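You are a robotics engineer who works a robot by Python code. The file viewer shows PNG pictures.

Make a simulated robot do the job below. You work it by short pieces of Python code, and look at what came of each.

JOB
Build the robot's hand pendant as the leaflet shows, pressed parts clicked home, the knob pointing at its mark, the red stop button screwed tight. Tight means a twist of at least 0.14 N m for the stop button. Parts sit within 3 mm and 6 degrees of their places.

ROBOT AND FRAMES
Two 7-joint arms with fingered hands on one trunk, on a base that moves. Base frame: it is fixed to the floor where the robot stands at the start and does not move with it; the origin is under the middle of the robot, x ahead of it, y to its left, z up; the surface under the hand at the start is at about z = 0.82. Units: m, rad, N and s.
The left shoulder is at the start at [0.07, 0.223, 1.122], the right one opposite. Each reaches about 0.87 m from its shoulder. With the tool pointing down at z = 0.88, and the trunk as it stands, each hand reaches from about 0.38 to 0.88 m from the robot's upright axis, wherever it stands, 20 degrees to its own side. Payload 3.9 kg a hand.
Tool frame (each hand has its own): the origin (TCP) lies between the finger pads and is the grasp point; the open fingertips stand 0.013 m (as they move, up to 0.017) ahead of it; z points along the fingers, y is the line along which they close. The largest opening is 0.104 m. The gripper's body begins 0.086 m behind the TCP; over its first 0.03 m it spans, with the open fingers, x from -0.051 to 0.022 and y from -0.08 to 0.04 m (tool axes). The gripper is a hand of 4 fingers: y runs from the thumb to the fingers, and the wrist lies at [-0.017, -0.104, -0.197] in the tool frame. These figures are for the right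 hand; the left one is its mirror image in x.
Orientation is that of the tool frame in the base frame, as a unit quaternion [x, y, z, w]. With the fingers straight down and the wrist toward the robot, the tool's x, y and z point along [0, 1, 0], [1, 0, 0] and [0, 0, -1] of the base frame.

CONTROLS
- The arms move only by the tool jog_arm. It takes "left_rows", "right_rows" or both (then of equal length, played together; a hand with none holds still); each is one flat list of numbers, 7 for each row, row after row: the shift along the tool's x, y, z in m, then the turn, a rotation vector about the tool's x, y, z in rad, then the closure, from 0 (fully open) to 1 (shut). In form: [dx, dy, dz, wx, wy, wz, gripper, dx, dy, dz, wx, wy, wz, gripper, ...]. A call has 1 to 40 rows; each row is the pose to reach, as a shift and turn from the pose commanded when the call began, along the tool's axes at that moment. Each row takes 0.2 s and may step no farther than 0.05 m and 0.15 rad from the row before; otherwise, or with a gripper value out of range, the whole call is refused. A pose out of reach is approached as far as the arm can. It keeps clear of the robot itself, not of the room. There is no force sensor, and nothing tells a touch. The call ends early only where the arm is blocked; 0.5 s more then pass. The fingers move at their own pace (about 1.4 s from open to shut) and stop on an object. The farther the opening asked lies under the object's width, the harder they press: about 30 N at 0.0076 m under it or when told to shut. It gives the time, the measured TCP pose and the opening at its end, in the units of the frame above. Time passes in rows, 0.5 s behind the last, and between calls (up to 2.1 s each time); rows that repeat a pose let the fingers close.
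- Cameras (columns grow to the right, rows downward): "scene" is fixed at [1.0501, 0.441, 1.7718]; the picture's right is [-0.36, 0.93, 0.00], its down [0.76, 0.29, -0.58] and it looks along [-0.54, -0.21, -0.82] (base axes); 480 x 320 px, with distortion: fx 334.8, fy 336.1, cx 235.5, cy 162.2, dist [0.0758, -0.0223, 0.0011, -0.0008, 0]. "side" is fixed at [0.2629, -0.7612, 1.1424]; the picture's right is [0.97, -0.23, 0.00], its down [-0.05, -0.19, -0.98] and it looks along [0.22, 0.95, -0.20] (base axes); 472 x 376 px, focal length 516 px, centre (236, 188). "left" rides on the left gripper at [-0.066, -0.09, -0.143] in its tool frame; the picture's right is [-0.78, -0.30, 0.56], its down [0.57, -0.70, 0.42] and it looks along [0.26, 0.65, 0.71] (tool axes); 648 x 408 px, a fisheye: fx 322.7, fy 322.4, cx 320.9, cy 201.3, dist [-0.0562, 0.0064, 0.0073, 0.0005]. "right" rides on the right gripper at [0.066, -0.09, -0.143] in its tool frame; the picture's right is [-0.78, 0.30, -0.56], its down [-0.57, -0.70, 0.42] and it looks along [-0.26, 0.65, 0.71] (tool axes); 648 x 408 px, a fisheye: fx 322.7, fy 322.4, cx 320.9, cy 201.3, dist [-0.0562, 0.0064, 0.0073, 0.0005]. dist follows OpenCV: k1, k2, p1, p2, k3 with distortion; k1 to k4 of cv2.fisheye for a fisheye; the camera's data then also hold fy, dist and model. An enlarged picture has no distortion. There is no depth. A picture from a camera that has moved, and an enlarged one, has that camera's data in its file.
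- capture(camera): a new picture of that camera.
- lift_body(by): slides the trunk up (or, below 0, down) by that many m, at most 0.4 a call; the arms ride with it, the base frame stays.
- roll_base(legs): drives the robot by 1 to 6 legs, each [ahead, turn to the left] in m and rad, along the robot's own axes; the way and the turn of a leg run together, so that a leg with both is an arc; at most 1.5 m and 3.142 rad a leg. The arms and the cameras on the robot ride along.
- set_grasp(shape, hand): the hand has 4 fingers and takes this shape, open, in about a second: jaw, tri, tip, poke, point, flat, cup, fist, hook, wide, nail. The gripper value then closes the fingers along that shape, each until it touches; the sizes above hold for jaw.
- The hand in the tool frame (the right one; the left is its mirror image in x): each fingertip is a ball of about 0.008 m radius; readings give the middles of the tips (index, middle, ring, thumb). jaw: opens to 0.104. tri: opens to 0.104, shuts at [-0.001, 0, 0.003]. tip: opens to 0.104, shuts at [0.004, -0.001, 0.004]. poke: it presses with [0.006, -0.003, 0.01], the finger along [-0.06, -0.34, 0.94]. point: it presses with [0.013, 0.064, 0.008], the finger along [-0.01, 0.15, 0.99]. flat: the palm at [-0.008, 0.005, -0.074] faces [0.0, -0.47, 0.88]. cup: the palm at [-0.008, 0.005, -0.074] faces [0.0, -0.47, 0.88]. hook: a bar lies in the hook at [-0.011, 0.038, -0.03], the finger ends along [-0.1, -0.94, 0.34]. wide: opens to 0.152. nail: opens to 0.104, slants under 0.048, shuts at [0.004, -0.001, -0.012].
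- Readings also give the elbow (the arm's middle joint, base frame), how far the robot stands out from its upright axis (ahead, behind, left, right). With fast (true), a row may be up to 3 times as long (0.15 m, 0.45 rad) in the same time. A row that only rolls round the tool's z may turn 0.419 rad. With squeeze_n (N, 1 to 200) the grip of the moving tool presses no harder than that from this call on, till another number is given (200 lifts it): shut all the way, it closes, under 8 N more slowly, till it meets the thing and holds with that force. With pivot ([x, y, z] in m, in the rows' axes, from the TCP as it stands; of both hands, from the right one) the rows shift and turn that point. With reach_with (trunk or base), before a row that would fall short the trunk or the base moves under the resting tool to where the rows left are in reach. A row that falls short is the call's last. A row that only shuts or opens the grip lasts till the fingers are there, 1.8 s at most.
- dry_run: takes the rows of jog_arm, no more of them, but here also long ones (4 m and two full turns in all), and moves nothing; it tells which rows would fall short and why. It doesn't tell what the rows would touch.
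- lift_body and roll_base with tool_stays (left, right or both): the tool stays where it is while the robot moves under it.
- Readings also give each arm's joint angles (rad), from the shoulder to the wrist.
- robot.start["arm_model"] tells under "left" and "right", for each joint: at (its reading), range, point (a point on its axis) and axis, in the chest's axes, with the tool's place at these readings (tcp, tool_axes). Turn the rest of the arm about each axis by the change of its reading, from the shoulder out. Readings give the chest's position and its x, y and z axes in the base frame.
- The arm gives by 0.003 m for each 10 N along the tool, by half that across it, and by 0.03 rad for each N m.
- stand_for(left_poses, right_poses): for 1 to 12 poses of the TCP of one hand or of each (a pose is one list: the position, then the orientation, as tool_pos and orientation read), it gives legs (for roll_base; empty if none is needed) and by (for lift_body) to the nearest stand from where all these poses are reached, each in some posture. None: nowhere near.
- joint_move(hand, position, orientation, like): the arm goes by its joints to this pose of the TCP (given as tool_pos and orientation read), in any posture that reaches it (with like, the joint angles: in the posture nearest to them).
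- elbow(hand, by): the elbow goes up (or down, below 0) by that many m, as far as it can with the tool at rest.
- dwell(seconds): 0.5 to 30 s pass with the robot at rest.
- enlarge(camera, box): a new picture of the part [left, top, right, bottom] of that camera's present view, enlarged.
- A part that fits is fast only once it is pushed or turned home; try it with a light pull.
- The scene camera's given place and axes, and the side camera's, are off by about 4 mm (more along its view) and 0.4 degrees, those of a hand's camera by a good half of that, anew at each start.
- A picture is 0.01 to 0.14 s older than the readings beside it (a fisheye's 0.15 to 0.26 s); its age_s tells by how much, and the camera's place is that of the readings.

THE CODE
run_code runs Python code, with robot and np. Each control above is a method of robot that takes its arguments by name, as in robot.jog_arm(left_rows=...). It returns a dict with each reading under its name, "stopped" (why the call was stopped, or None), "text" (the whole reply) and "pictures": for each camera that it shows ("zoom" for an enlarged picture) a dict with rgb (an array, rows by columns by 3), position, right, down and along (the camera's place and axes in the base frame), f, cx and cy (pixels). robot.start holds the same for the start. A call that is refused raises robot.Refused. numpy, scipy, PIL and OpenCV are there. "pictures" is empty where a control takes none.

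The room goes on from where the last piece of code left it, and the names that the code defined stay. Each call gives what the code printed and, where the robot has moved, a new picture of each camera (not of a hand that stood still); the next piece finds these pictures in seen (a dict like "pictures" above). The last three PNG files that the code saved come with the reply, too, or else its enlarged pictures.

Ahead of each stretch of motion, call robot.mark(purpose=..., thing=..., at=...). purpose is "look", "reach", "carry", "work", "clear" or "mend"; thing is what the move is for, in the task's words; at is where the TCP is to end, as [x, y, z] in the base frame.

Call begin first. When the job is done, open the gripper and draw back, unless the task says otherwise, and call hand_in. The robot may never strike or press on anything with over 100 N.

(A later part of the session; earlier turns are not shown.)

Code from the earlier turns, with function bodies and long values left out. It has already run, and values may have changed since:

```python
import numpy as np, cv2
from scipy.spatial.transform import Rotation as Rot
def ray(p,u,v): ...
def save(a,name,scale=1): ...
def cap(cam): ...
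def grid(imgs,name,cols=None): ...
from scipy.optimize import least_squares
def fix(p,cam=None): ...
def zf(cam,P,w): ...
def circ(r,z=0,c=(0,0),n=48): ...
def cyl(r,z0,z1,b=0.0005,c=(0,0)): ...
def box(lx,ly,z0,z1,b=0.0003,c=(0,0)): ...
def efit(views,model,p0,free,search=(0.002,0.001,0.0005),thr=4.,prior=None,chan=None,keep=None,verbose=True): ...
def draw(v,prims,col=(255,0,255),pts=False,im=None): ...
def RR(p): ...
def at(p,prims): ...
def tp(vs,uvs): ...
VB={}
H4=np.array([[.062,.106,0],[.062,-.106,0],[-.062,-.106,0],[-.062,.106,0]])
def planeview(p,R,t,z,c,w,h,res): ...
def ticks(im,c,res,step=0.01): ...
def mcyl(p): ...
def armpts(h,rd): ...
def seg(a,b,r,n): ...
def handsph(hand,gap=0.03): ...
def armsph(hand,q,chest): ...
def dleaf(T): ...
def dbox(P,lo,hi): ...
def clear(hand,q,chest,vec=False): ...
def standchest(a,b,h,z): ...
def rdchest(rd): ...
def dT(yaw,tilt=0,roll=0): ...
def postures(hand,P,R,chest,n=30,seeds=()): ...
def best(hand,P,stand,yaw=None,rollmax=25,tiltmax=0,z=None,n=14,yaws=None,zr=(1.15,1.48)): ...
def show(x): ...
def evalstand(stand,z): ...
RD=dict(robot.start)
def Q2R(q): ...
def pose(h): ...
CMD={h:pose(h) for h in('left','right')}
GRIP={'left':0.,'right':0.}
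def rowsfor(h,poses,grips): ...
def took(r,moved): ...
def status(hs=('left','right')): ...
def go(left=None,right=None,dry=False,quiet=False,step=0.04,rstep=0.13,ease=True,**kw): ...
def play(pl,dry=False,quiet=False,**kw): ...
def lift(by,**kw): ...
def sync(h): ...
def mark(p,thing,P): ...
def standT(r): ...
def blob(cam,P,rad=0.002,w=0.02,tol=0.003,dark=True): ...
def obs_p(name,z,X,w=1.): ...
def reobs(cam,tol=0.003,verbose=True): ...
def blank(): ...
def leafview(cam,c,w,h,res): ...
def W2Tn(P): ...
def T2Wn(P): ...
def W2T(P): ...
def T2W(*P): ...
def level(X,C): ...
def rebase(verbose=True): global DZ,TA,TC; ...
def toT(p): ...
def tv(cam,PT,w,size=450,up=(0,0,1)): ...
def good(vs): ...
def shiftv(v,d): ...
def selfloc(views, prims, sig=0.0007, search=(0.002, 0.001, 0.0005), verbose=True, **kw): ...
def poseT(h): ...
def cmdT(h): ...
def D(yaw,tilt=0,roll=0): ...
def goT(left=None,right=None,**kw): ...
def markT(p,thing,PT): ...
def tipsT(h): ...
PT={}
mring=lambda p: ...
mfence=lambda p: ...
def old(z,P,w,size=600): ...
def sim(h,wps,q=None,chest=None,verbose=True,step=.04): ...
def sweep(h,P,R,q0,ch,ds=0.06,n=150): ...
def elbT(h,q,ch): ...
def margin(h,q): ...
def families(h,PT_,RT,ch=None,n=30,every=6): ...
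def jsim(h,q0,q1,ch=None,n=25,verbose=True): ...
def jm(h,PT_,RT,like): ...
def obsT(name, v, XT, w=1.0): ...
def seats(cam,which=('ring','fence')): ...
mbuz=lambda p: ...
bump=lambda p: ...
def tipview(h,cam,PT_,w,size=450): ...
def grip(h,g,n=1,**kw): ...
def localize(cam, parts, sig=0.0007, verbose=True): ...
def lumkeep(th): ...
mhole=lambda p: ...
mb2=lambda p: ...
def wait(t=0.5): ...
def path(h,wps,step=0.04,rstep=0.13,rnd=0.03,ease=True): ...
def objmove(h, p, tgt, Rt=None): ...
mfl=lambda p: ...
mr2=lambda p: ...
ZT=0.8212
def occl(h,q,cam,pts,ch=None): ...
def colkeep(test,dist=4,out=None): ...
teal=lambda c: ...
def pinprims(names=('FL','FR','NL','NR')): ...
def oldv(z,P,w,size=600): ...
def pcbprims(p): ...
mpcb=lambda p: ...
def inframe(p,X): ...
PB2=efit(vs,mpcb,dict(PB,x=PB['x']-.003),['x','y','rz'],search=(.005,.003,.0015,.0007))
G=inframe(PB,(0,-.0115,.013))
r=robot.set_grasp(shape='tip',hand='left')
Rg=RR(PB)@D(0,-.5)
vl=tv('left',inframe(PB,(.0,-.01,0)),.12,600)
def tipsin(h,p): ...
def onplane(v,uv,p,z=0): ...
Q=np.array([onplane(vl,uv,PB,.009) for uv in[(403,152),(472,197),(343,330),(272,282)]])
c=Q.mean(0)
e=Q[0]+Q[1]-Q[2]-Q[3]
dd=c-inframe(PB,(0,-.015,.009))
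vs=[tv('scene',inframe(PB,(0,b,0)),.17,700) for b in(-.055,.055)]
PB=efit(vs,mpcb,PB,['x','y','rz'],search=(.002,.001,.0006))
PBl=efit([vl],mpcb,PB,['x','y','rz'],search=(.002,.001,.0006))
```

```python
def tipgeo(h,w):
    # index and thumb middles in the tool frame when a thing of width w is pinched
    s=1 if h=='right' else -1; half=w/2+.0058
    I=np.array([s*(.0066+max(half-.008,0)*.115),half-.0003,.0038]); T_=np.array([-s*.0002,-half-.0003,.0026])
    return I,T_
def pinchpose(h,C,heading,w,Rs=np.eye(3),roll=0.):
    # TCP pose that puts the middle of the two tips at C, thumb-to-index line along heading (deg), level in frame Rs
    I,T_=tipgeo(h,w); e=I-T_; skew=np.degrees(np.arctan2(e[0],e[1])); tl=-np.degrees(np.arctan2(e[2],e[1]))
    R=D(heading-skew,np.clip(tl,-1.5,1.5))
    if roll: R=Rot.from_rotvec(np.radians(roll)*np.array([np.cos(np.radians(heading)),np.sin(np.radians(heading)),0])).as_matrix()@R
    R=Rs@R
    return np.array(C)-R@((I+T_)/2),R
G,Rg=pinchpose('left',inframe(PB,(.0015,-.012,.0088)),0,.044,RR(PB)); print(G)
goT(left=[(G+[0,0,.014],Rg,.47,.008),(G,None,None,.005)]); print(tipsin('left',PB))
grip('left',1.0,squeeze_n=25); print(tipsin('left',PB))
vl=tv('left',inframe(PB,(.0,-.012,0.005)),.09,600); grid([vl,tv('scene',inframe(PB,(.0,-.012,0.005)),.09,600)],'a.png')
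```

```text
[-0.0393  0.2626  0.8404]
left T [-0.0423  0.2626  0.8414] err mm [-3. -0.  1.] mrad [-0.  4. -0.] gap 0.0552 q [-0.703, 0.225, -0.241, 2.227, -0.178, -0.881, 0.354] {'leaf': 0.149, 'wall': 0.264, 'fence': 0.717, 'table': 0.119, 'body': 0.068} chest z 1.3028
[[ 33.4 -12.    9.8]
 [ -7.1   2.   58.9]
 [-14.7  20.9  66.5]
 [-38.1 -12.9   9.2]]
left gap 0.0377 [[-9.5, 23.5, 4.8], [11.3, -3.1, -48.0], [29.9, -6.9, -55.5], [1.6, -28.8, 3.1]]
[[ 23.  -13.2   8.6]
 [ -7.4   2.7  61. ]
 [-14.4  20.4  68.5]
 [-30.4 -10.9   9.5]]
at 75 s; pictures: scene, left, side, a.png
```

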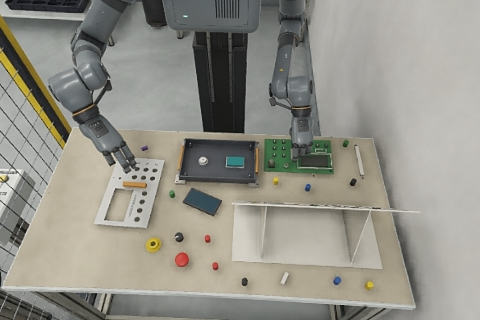

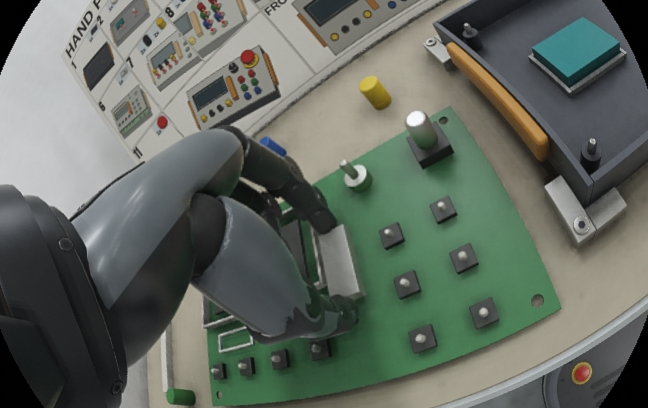

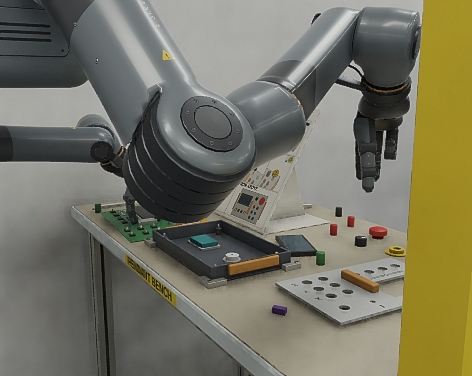

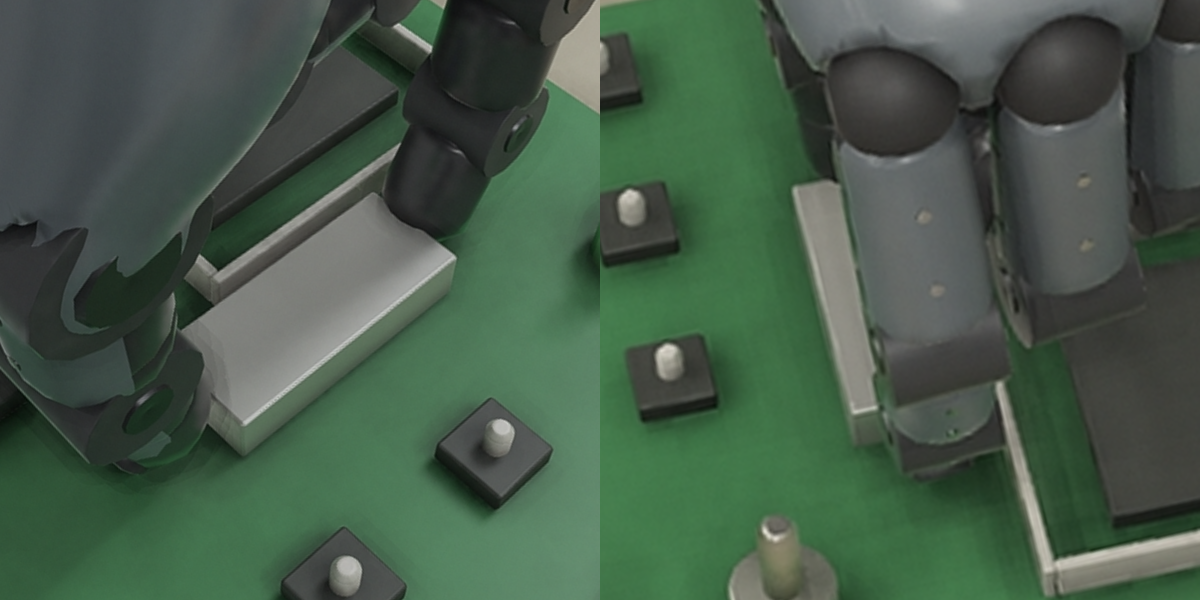

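```python
markT('carry','circuit board',(0,-.008,.852))
Pc,Rc=cmdT('left'); PB['x']-=.003
P1,R1=objmove('left',PB,(PB['x'],PB['y'],PB['z']+.016))
goT(left=[(P1,R1,None,.004)]); print(np.round(np.array(RD['left_fingertips'])*1e3,1).tolist())
wait()
p=dict(PB,z=PB['z']+.016,rx=0,ry=0)
vs=[tv('scene',inframe(p,(0,0,0)),.27,700),tv('side',inframe(p,(-.02,-.0,0)),.2,700)]
grid([draw(v,mpcb(p)) for v in vs],'a.png')
```

```text
left T [-0.0399  0.2638  0.8565] err mm [-0.5  0.6 -0.3] mrad [ 5. -3.  4.] gap 0.022 q [-0.71, 0.251, -0.218, 2.279, -0.098, -0.904, 0.347] {'leaf': 0.153, 'wall': 0.26, 'fence': 0.718, 'table': 0.135, 'body': 0.076} chest z 1.3028
[[-8.4, 16.4, 3.9], [11.0, -3.0, -57.1], [30.3, -5.6, -63.3], [2.2, -22.3, 2.4]]
at 77 s; pictures: scene, left, side, a.png
```

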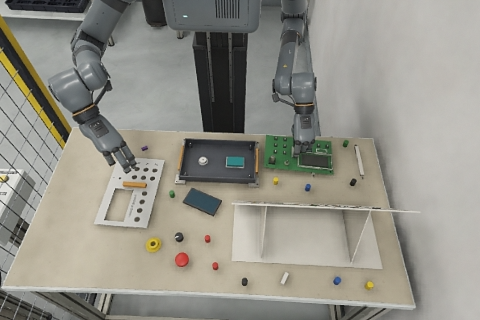

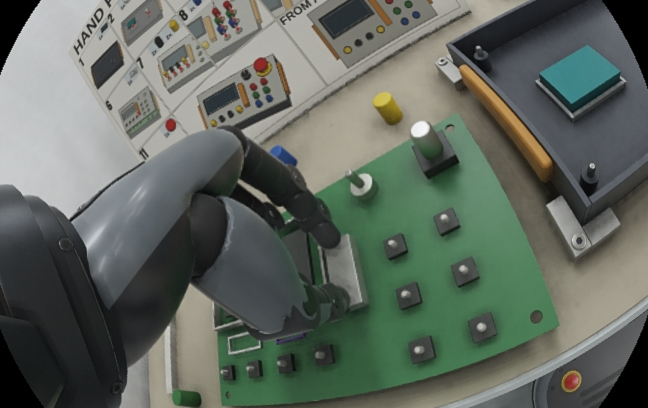

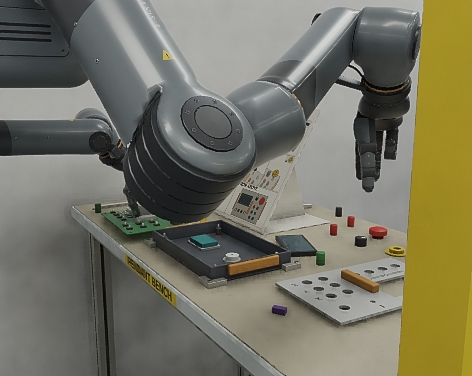

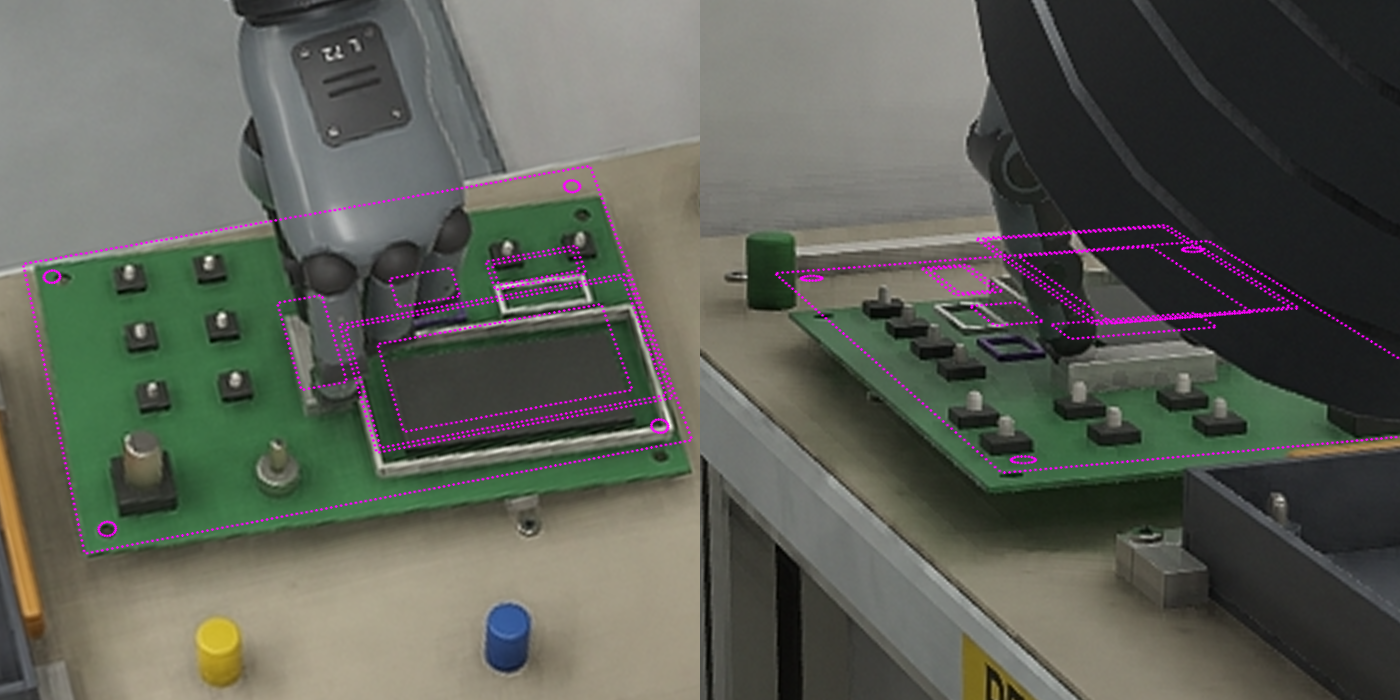

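```python
Pc=cmdT('left')[0]
vs3=[tv(c,Pc+[0,-.003,-.012],.08,500) for c in('left','side','scene')]
grid(vs3,'a.png',3)
Hs=[tp(vs,[(66,277),(313,473)])[0],tp(vs,[(581,214),(122,316)])[0]]; print(Hs)
p=dict(PB,rx=-.05,ry=0); dd=Hs[0]-inframe(p,H4[2]); p.update(x=p['x']+dd[0],y=p['y']+dd[1],z=p['z']+dd[2])
vl=tv('left',inframe(p,(0,-.04,0)),.2,700)
p=efit(vs+[vl],mpcb,p,['x','y','z','rx','ry','rz'],search=(.004,.002,.001,.0007))
print(tipsin('left',p))
grid([draw(v,mpcb(p)) for v in(vs[1],vl)],'b.png')
```

```text
[array([-0.1095,  0.172 ,  0.8403]), array([-0.0981,  0.3818,  0.8317])]
{'x': -0.042, 'y': 0.2729, 'z': 0.8356, 'rx': -0.0399, 'ry': -0.0004, 'rz': -0.0573} ['scene n=1136 med=0.20', 'side n=542 med=0.36', 'left n=699 med=0.12']
[[ 20.6 -14.7  16.8]
 [ -3.6  -2.4  77.9]
 [-10.   15.7  84.9]
 [-19.5 -11.9  17.6]]
at 77 s; pictures: a.png, b.png
```

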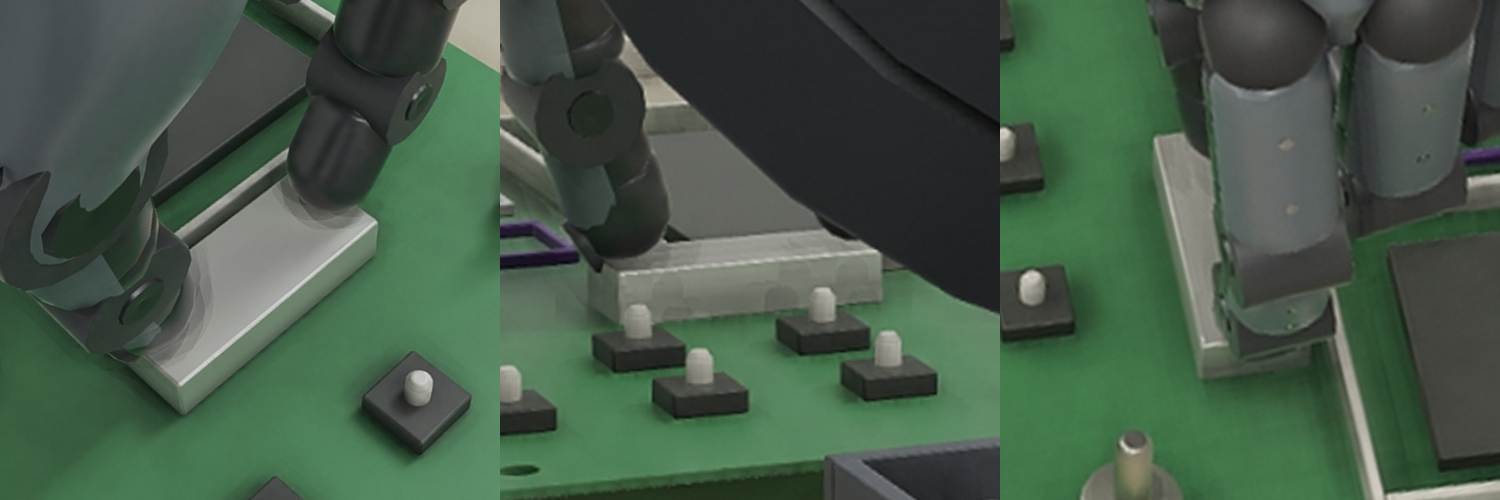

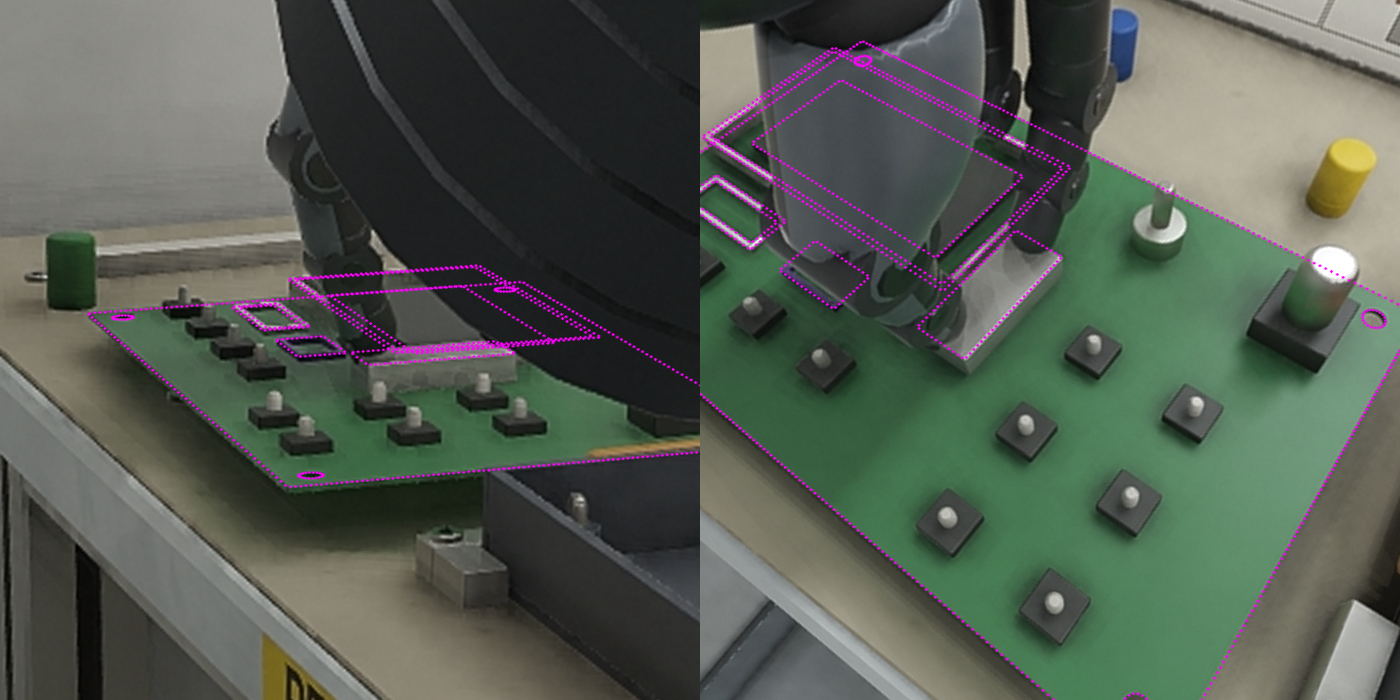

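```python
markT('mend','circuit board',inframe(p,(0,-.009,.005)))
Pc,Rc=cmdT('left')
goT(left=[(Pc-[0,0,.0075],None,None,.004)],quiet=True)
grip('left',0.47,squeeze_n=6)
pb=dict(p,rx=.0497,ry=0,z=.8288)
vs=[tv('scene',inframe(pb,(0,b,0)),.17,700) for b in(-.055,.055)]
pb=efit(vs,mpcb,pb,['x','y','rz'],search=(.003,.002,.001,.0006)); print(tipsin('left',pb))
grid([draw(v,mpcb(pb)) for v in vs],'a.png')
```

```text
left gap 0.0549 [[-9.7, 34.3, 3.8], [11.5, -4.4, -46.3], [29.6, -7.4, -53.5], [0.4, -35.9, 3.3]]
{'x': -0.0413, 'y': 0.2728, 'rz': -0.0272} ['scene n=573 med=0.11', 'scene n=1308 med=0.11']
[[ 35.1 -13.6  19.9]
 [ -7.8   2.9  68.3]
 [-14.   20.5  74.6]
 [-35.8 -15.3  18.6]]
at 79 s; pictures: scene, left, side, a.png
```

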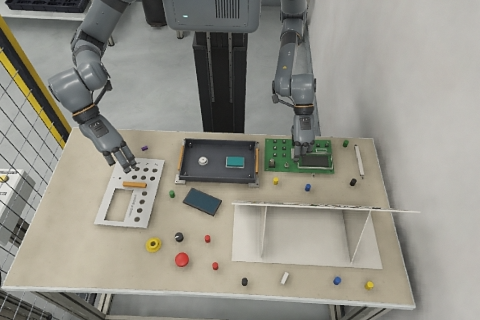

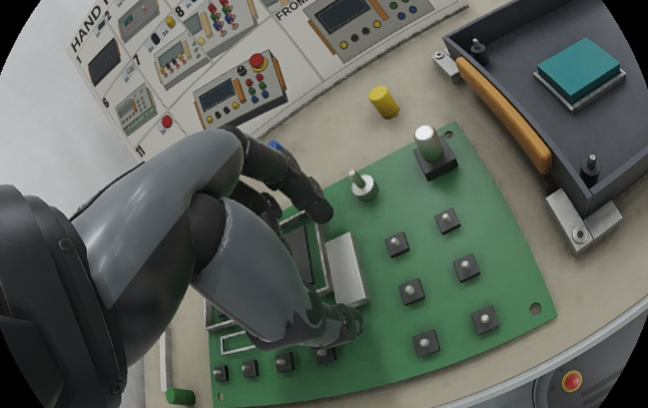

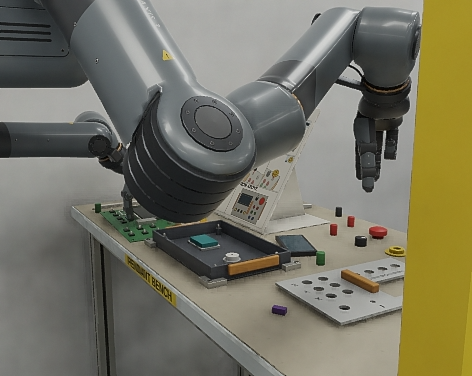

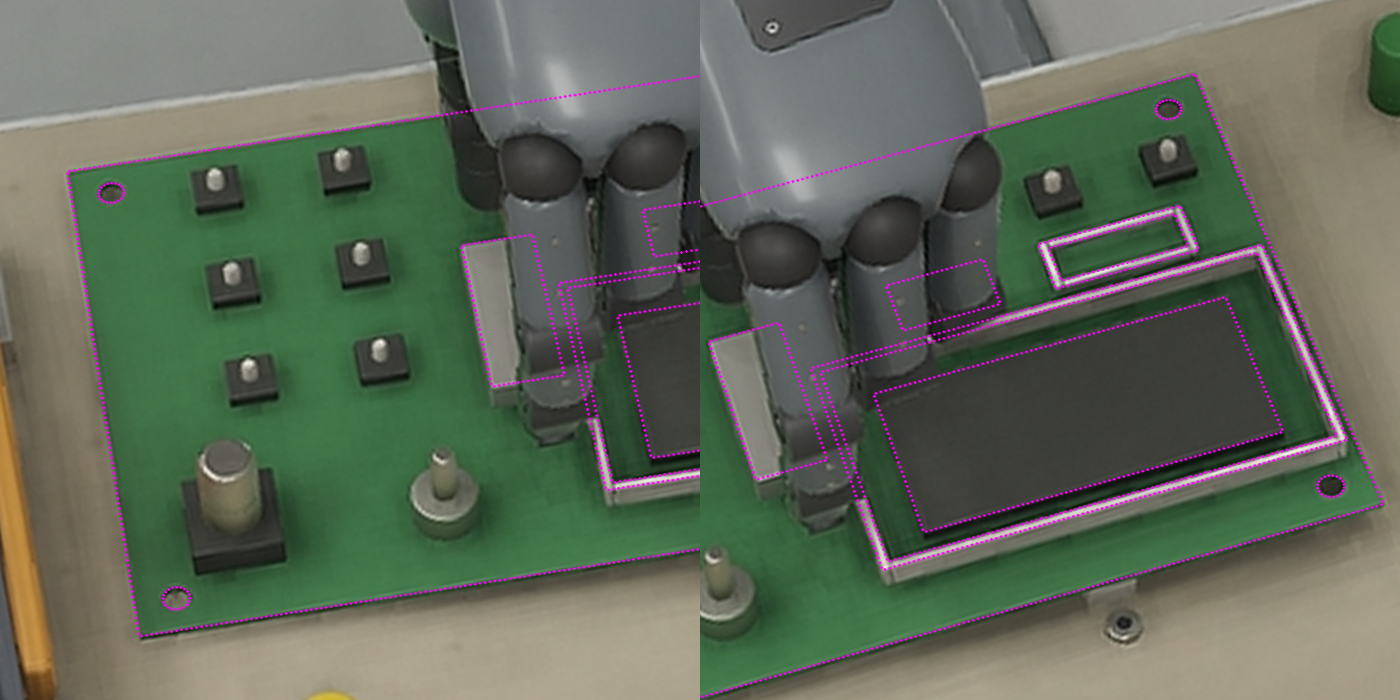

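```python
PB=pb
G,Rg=pinchpose('left',inframe(PB,(.0015,-.0105,.0080)),0,.046,RR(PB))
goT(left=[(G+[0,0,.006],Rg,.48,.004),(G,None,None,.003)]); print(tipsin('left',PB)[[0,3]])
grip('left',1.0,squeeze_n=6); print(tipsin('left',PB)[[0,3]])
markT('carry','circuit board',(0,-.008,.852))
goT(left=[(G+[0,0,.009],None,None,.002)]); wait(); print(np.round(np.array(RD['left_fingertips'])*1e3,1).tolist())
def fitpcb(p,cams=('scene','side','left'),search=(.005,.003,.0015,.0007),free=('x','y','z','rx','ry','rz'),shift=None):
    vs=[]
    for c in cams:
        if c=='scene': vs+=[tv(c,inframe(p,(0,b,0)),.17,600) for b in(-.055,.055)]
        elif c=='side': vs+=[tv(c,inframe(p,(-.02,-.03,0)),.16,600)]
        else: vs+=[shiftv(tv(c,inframe(p,(0,-.05,0)),.18,600),(shift or {}).get(c,[0,0,0]))]
    q=efit(vs,mpcb,p,list(free),search=search); return q,vs
p,vs=fitpcb(dict(PB,z=PB['z']+.005,rx=.02)); print(tipsin('left',p)[[0,3]])
grid([draw(v,mpcb(p)) for v in vs[2:]],'a.png')
```

```text
left T [-0.0427  0.2659  0.8421] err mm [-2.2 -0.2  2.4] mrad [ 4. -3. -0.] gap 0.0545 q [-0.709, 0.23, -0.234, 2.227, -0.171, -0.867, 0.347] {'leaf': 0.15, 'wall': 0.261, 'fence': 0.718, 'table': 0.119, 'body': 0.07} chest z 1.3028
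[[ 34.3 -10.7  10.8]
 [-36.6 -11.5   9.5]]
left gap 0.0419 [[-9.0, 27.5, 4.7], [11.5, -4.4, -46.3], [29.6, -7.4, -53.5], [-0.2, -31.4, 2.8]]
[[ 27.  -10.8   9.6]
 [-32.6 -11.6  10.3]]
left T [-0.0408  0.2666  0.8493] err mm [-0.4  0.5  0.6] mrad [ 4. -3. -0.] gap 0.0388 q [-0.709, 0.237, -0.232, 2.25, -0.164, -0.888, 0.346] {'leaf': 0.151, 'wall': 0.26, 'fence': 0.718, 'table': 0.126, 'body': 0.071} chest z 1.3034
[[-8.5, 25.2, 3.3], [11.4, -1.7, -56.9], [29.5, -6.0, -63.9], [1.5, -28.5, 2.9]]
{'x': -0.0399, 'y': 0.2729, 'z': 0.8339, 'rx': -0.0546, 'ry': 0.0023, 'rz': -0.041} ['scene n=538 med=0.13', 'scene n=1199 med=0.10', 'side n=561 med=0.16', 'left n=427 med=0.38']
[[ 25.7 -10.9  11.7]
 [-28.9 -10.1  11. ]]
at 83 s; pictures: scene, left, side, a.png
```

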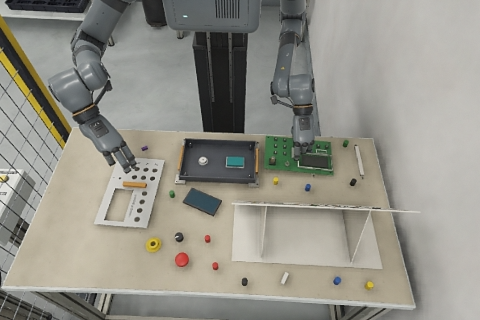

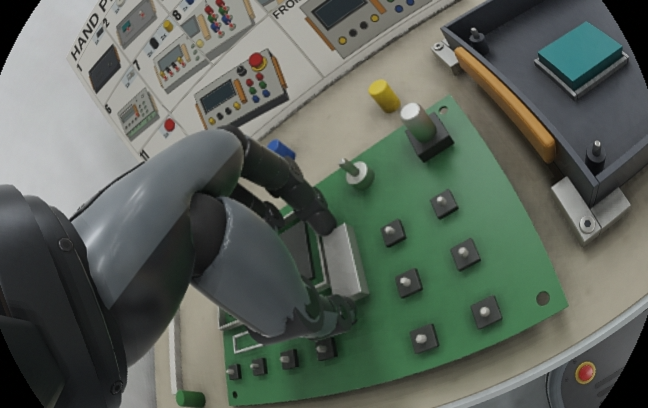

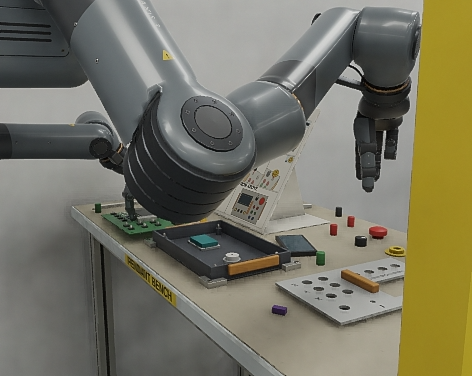

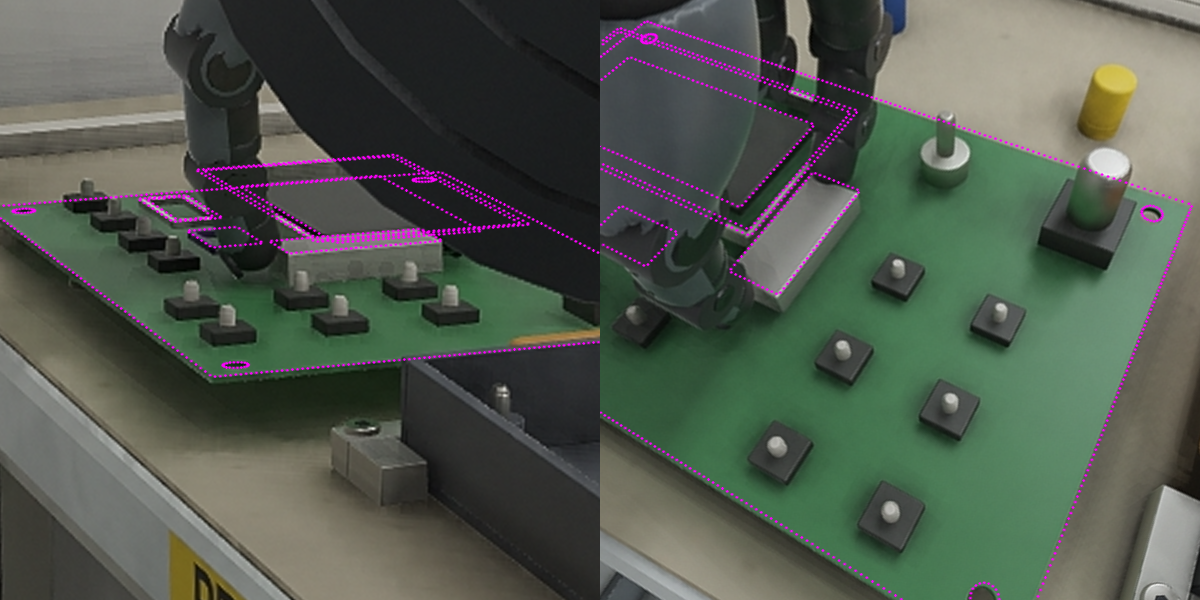

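```python
markT('mend','circuit board',G)
goT(left=[(G+[0,0,.0025],None,None,.003)],quiet=True)
grip('left',0.47,squeeze_n=30)
pb=dict(PB,x=p['x'],y=p['y'],rz=p['rz'])
PB,vs=fitpcb(pb,('scene','side'),search=(.003,.002,.001,.0006),free=('x','y','rz'))
def posts(p): return at(p,[dict(k='hull',V=np.vstack([circ(p['sr'],.008,(.046,-.09)),circ(p['sr'],p['sh']-.002,(.046,-.09)),circ(p['sr']-.0015,p['sh'],(.046,-.09))]),r=0),box(.022,.022,0,p['sb'],.0003,(.046,-.09)),
   cyl(p['er'],.008,p['eh'],.001,(.05,-.04)),cyl(.008,0,p['eb'],.0005,(.05,-.04))])
PB.update(sr=.007,sh=.03,sb=.008,er=.003,eh=.024,eb=.008)
v2=[tv(c,inframe(PB,(.048,-.065,.014)),.095,600) for c in('scene','left')]+[oldv(VB['FR','side']['raw'],inframe(PB,(.048,-.065,.014)),.09,600)][:0]
PS=efit(v2,posts,PB,['sr','sh','sb','er','eh','eb'],search=(.003,.0015,.0007))
grid([draw(v,posts(PS)) for v in v2],'a.png')
```

```text
left gap 0.0551 [[-9.8, 34.4, 4.0], [11.6, -3.9, -46.8], [29.3, -6.8, -54.6], [-0.1, -36.6, 3.3]]
{'x': -0.0404, 'y': 0.274, 'rz': -0.0404} ['scene n=501 med=0.11', 'scene n=1134 med=0.11', 'side n=591 med=0.29']
{'sr': 0.007, 'sh': 0.0299, 'sb': 0.0087, 'er': 0.0027, 'eh': 0.0207, 'eb': 0.0089} ['scene n=289 med=0.13', 'left n=311 med=0.23']
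at 86 s; pictures: scene, left, side, a.png
```

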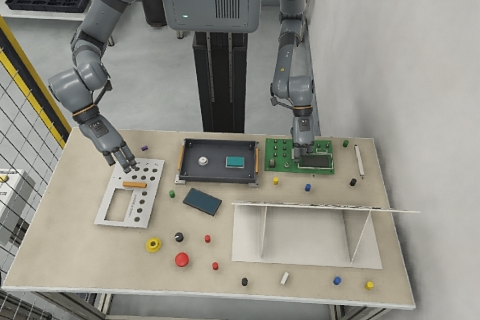

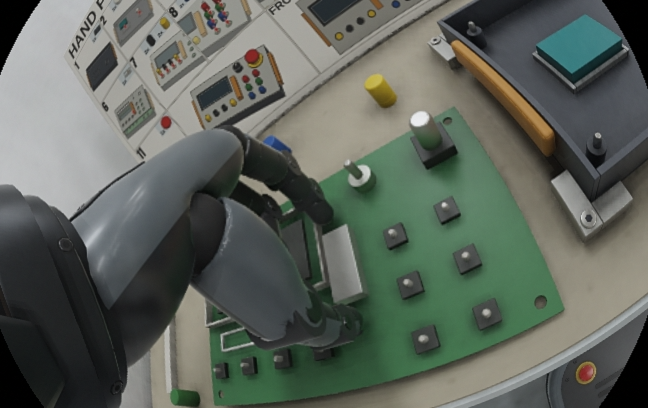

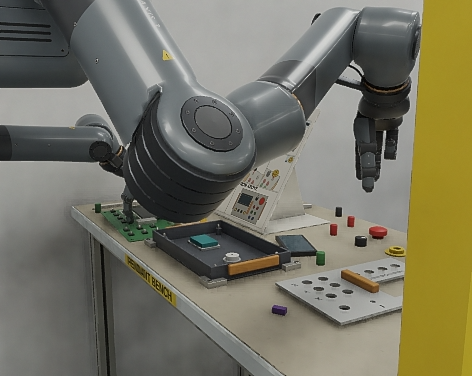

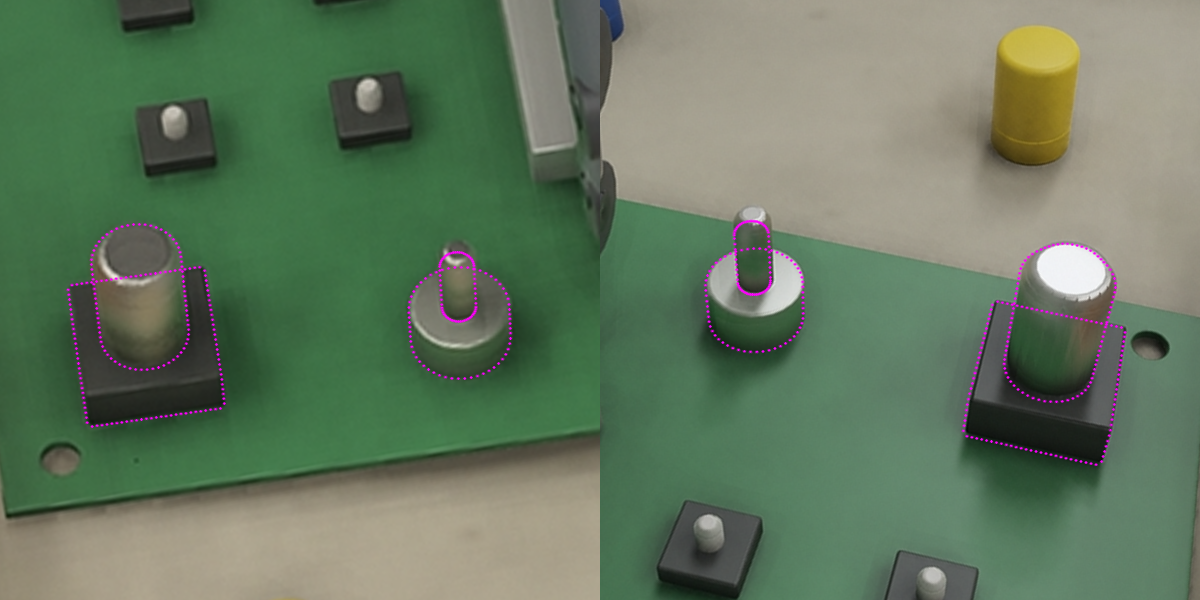

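```python
SC=inframe(PB,(.046,-.09,.020)); G,Rg=pinchpose('left',SC,-67,.014,RR(PB)); print(G)
Pc,Rc=cmdT('left')
w=[(Pc+[0,0,.035],None,.5,.02),(G+[0,0,.035],Rg,.72),(G+[0,0,.018],None,.72,.015)]
sim('left',w); markT('reach','circuit board',G)
goT(left=w); wait(); print(tipsin('left',PB)[[0,3]]); reobs('left')
v=tv('left',SC,.08,500); PBl=efit([v],posts,dict(PB,sb=.009,eb=.009),['x','y'],search=(.002,.001,.0006)); print(tipsin('left',PBl)[[0,3]])
grid([draw(v,posts(PBl)),tipview('left','scene',SC,.08,500)],'a.png')
```

```text
[0.0048 0.1831 0.8475]
sim left 13 rows err 0.0001 {'leaf': 0.106, 'wall': 0.107, 'fence': 0.699, 'table': 0.124, 'body': 0.072} [-0.29  0.85 -0.37  2.23  0.82 -0.94 -0.39]
left T [0.0023 0.1831 0.8651] err mm [-2.5 -0.  -0.4] mrad [-1. -2. -2.] gap 0.0251 q [-0.3, 0.853, -0.363, 2.239, 0.815, -0.937, -0.384] {'leaf': 0.108, 'wall': 0.108, 'fence': 0.7, 'table': 0.159, 'body': 0.156} chest z 1.3034
[[  52.2 -109.6   37. ]
 [  31.8  -70.2   37. ]]
left 44 {'scNL': [-1.2, 0.8]}
{'x': -0.0415, 'y': 0.2745} ['left n=186 med=0.07']
[[  53.2 -110.    37.1]
 [  32.8  -70.7   37. ]]
at 90 s; pictures: scene, left, side, a.png
```

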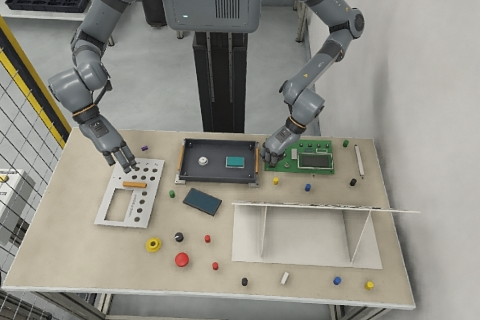

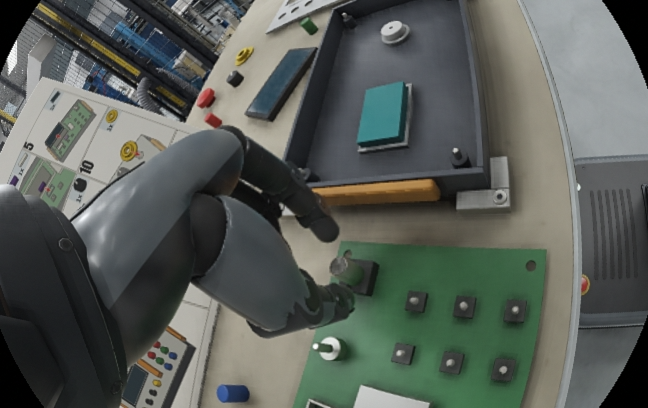

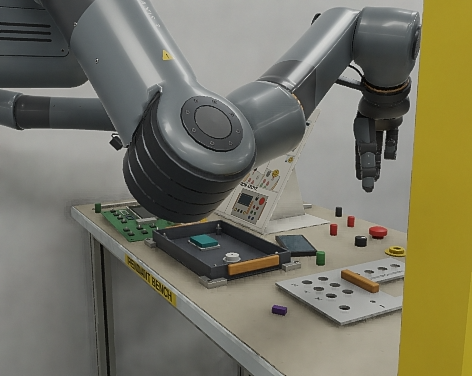

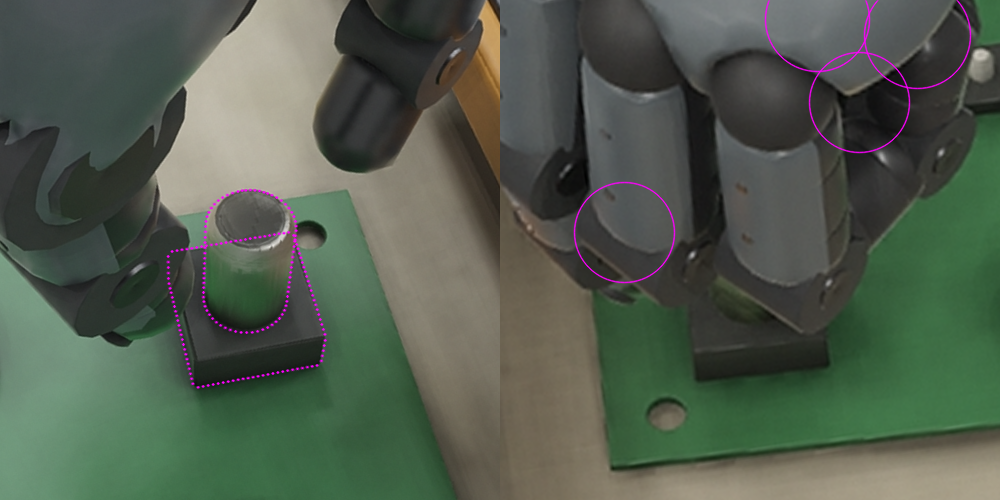

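```python
def trim(h,g=.4):
    P,R=pose(h); Pc,Rc=CMD[h]; CMD[h]=(Pc+g*(P-Pc),Rot.from_rotvec(g*Rot.from_matrix(R@Rc.T).as_rotvec()).as_matrix()@Rc)
trim('left',.6)
goT(left=[(G+[.001,0,.012],Rg,None,.006),(G+[.001,0,0],None,None,.006)]); print(tipsin('left',PB)[[0,3]])
grip('left',1.0,squeeze_n=200); print(tipsin('left',PB)[[0,3]])
markT('carry','circuit board',(.046,-.088,.865))
# the board turns about the rail's top edge while its right end rises
def about(P,R,C,rv):
    dR=Rot.from_rotvec(rv).as_matrix(); return np.array(C)+dR@(P-np.array(C)),dR@R
Pc,Rc=cmdT('left'); RAIL=(0,.322,.8297)
P1,R1=about(Pc,Rc,RAIL,[-.10,0,0])
goT(left=[(P1+[0,0,.006],R1,None,.005)],rstep=.03); wait(); print(np.round(np.array(RD['left_fingertips'])*1e3,1).tolist())
Pb_,Rb_=about(np.array([PB['x'],PB['y'],PB['z']]),RR(PB),RAIL,[-.10,0,0])
p,vs=fitpcb(dict(PB,x=Pb_[0],y=Pb_[1],z=Pb_[2]+.003,rx=-.07),('scene','side'),search=(.007,.004,.002,.001,.0007)); print(tipsin('left',p)[[0,3]])
grid([draw(v,mpcb(p)) for v in vs[1:]],'a.png')
```

```text
left T [0.0059 0.1833 0.8483] err mm [0.1 0.2 0.8] mrad [-1. -4.  2.] gap 0.0251 q [-0.286, 0.833, -0.393, 2.185, 0.806, -0.904, -0.408] {'leaf': 0.098, 'wall': 0.112, 'fence': 0.699, 'table': 0.141, 'body': 0.159} chest z 1.3034
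[[  55.7 -109.7   20.5]
 [  35.3  -70.4   20.3]]
left gap 0.0034 [[-7.6, 4.7, 2.7], [10.4, -2.6, -50.6], [30.3, -6.9, -61.1], [9.1, -10.3, 0.1]]
[[ 46.9 -96.1  21. ]
 [ 50.3 -73.9  23.2]]
left T [0.0065 0.1865 0.8684] err mm [0.7 1.  1.1] mrad [ 6. -4. -2.] gap 0.0 q [-0.311, 0.881, -0.311, 2.213, 0.995, -0.876, -0.471] {'leaf': 0.108, 'wall': 0.102, 'fence': 0.705, 'table': 0.151, 'body': 0.174} chest z 1.3034
[[-6.1, -13.3, -3.7], [10.7, -0.6, -49.7], [30.0, -7.3, -60.6], [4.4, 7.6, -3.6]]
{'x': -0.0462, 'y': 0.2762, 'z': 0.8335, 'rx': -0.064, 'ry': 0.0295, 'rz': -0.0035} ['scene n=144 med=0.45', 'scene n=203 med=0.40', 'side n=263 med=0.37']
[[ 39.  -84.4  33.6]
 [ 59.9 -94.9  34.5]]
at 95 s; pictures: scene, left, side, a.png
```

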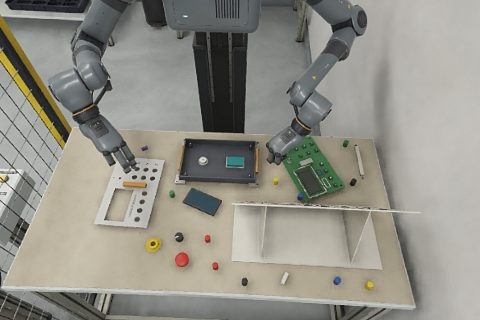

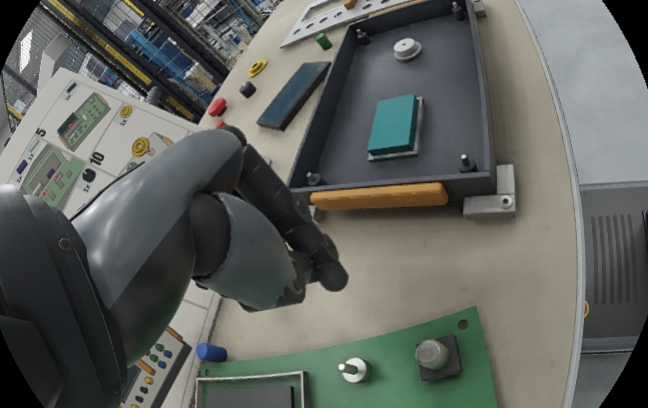

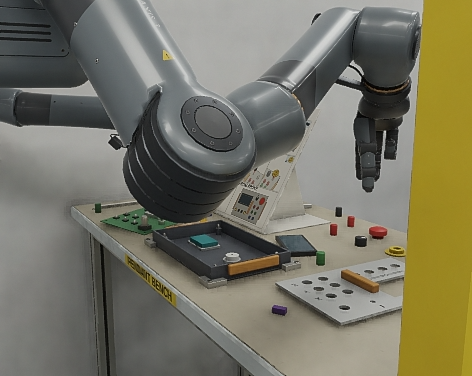

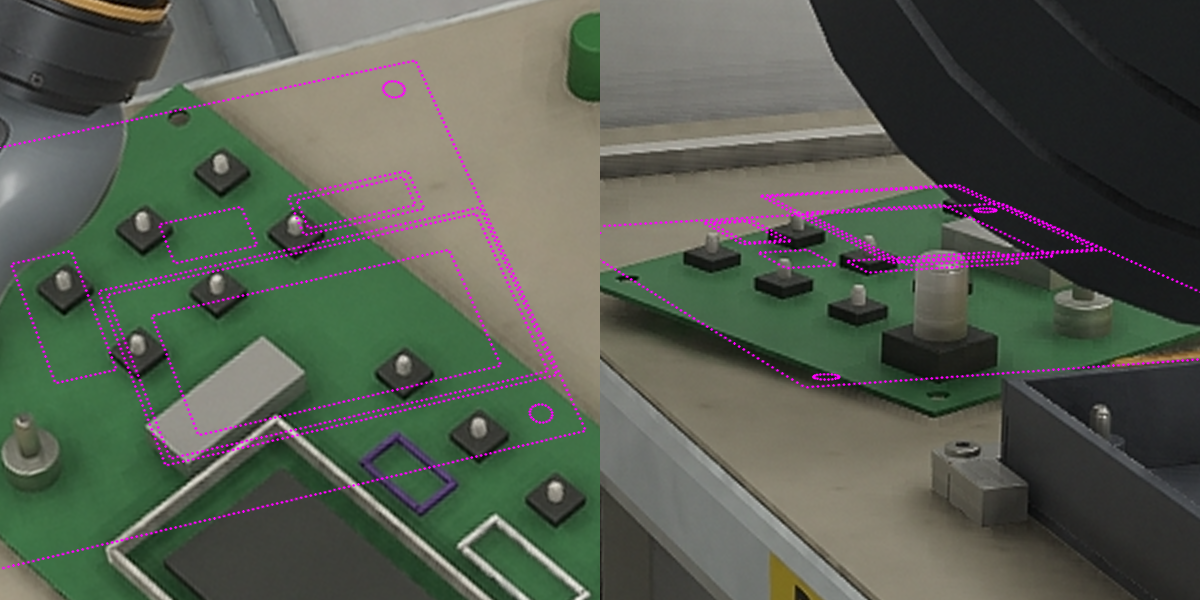

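```python
def topview(cam,c,w,h,z,res):
    P=np.array([c[0],c[1],z]); z_=toT(fix(zf(cam,T2W(P),max(w,h)*1.1))); return ticks(planeview(z_,np.eye(3),np.zeros(3),z,c,w,h,res),c,res,0.02)
save(topview('scene',(.01,.31),.42,.32,.826,.0004),'a.png')
grid([tv(c,(.10,.30,.83),.09,450) for c in('scene','left','right')],'b.png',3)
```

```text
at 95 s; pictures: a.png, b.png
```

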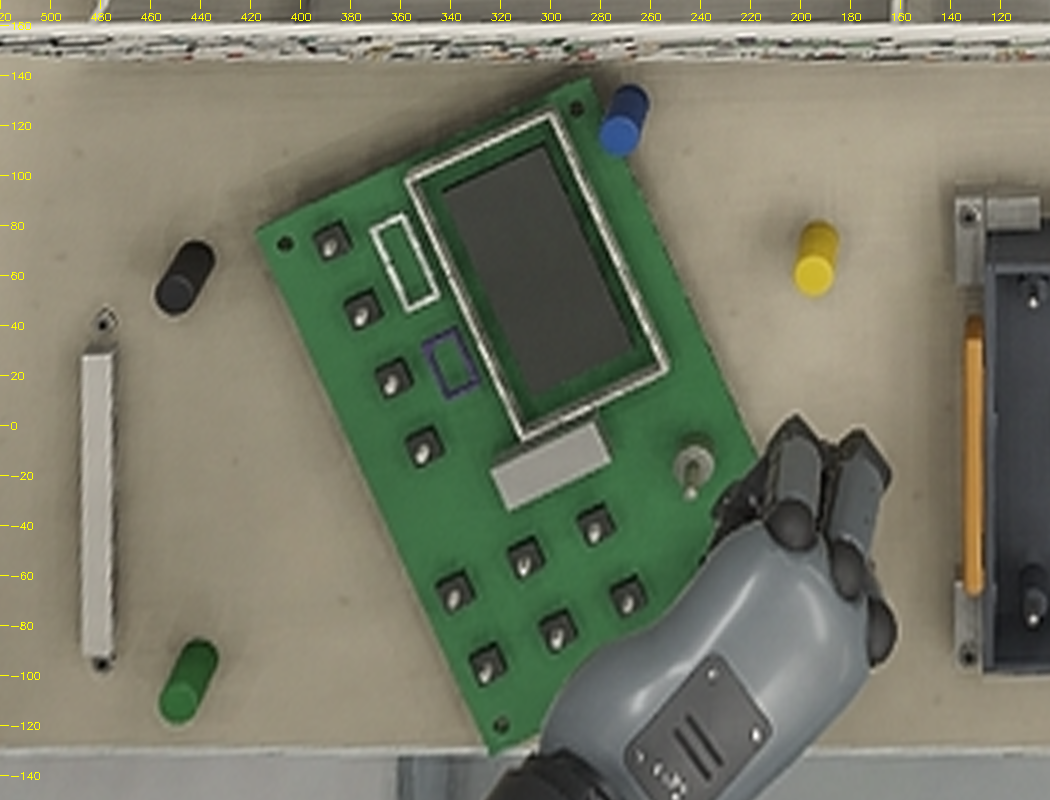

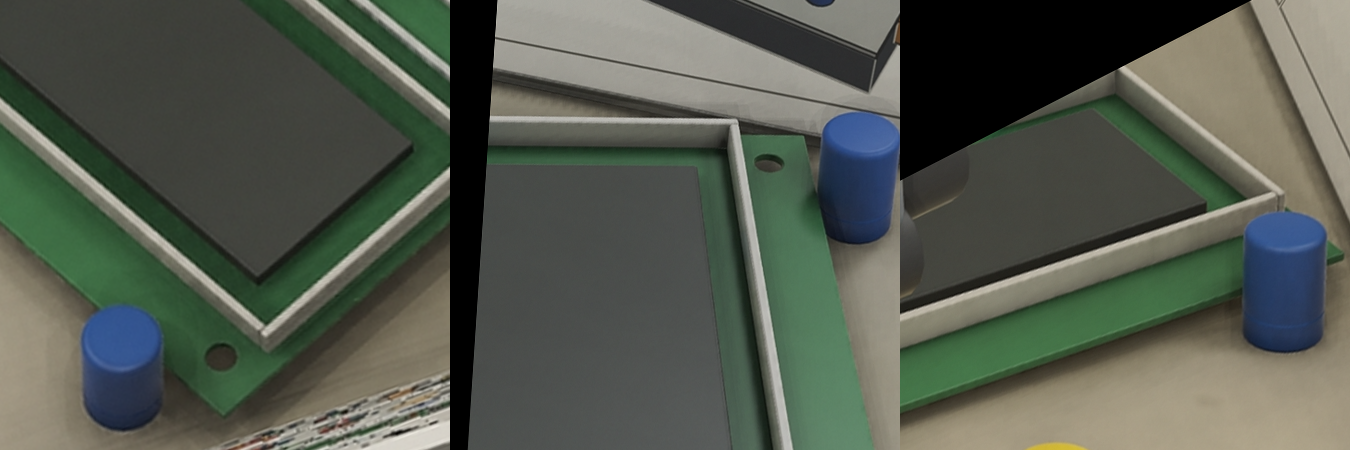

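```python
scv=toT(fix(dict(cap('scene'),key=0),'scene'))
def tz(u,v,c,res,W,H,z0): return np.array([c[0]+(H/2-v)*res,c[1]-(u-W/2)*res,z0])
raysH=[ (scv['position'],(lambda d:d/np.linalg.norm(d))(tz(u,v,(.01,.31),.0004,1050,800,.826)-scv['position'])) for u,v in[(576,108),(285,244),(501,724)]]
def f(x):
    p=dict(PB,x=x[0],y=x[1],z=x[2],rz=x[3],rx=x[4],ry=x[5]); r=[]
    for (o,d),h in zip(raysH,H4[[0,3,2]]): r+=list(np.cross(inframe(p,h)-o,d)*1e3)
    r+=[(inframe(p,(.071,-.116,-.0016))[2]-ZT)*1e3]
    n=RR(p)[:,2]; r+=[((np.array([a_,.314,.8297])-inframe(p,(0,0,-.0016)))@n)*300 for a_ in(-.08,.03)]
    return r
x=least_squares(f,[.006,.303,.83,-1.13,.08,0]).x; print(x)
PB2,vs=fitpcb(dict(PB,x=x[0],y=x[1],z=x[2],rz=x[3],rx=x[4],ry=x[5]),('scene','side','left'),search=(.003,.002,.001,.0007))
grid([draw(v,mpcb(PB2)) for v in vs[1:]],'a.png',3)
print([inframe(PB2,(a_,b_,-.0016)).round(4) for a_ in(.071,-.071) for b_ in(.116,-.116)],inframe(PB2,(.046,-.09,.02)))
vb_=[tv(c,(.13,.268,.833),.045,300) for c in('scene','right')]
PT['bluN']=efit(vb_,mcyl,dict(PT['bluN'],x=.131,y=.268,z=.8205),['x','y'],search=(.004,.002,.001))
```

```text
[ 0.0068  0.3035  0.8304 -1.162   0.0687 -0.    ]
{'x': 0.0061, 'y': 0.3033, 'z': 0.8296, 'rx': 0.0686, 'ry': 0.0031, 'rz': -1.161} ['scene n=744 med=0.10', 'scene n=1369 med=0.09', 'side n=261 med=0.49', 'left n=811 med=0.11']
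[array([0.1407, 0.2846, 0.8263]), array([-0.0721,  0.1924,  0.8206]), array([0.0842, 0.4145, 0.8354]), array([-0.1286,  0.3223,  0.8297])] [-0.0581  0.2241  0.8444]
{'x': 0.1325, 'y': 0.2666} ['scene n=32 med=0.08', 'right n=33 med=0.51']
at 95 s; pictures: a.png
```

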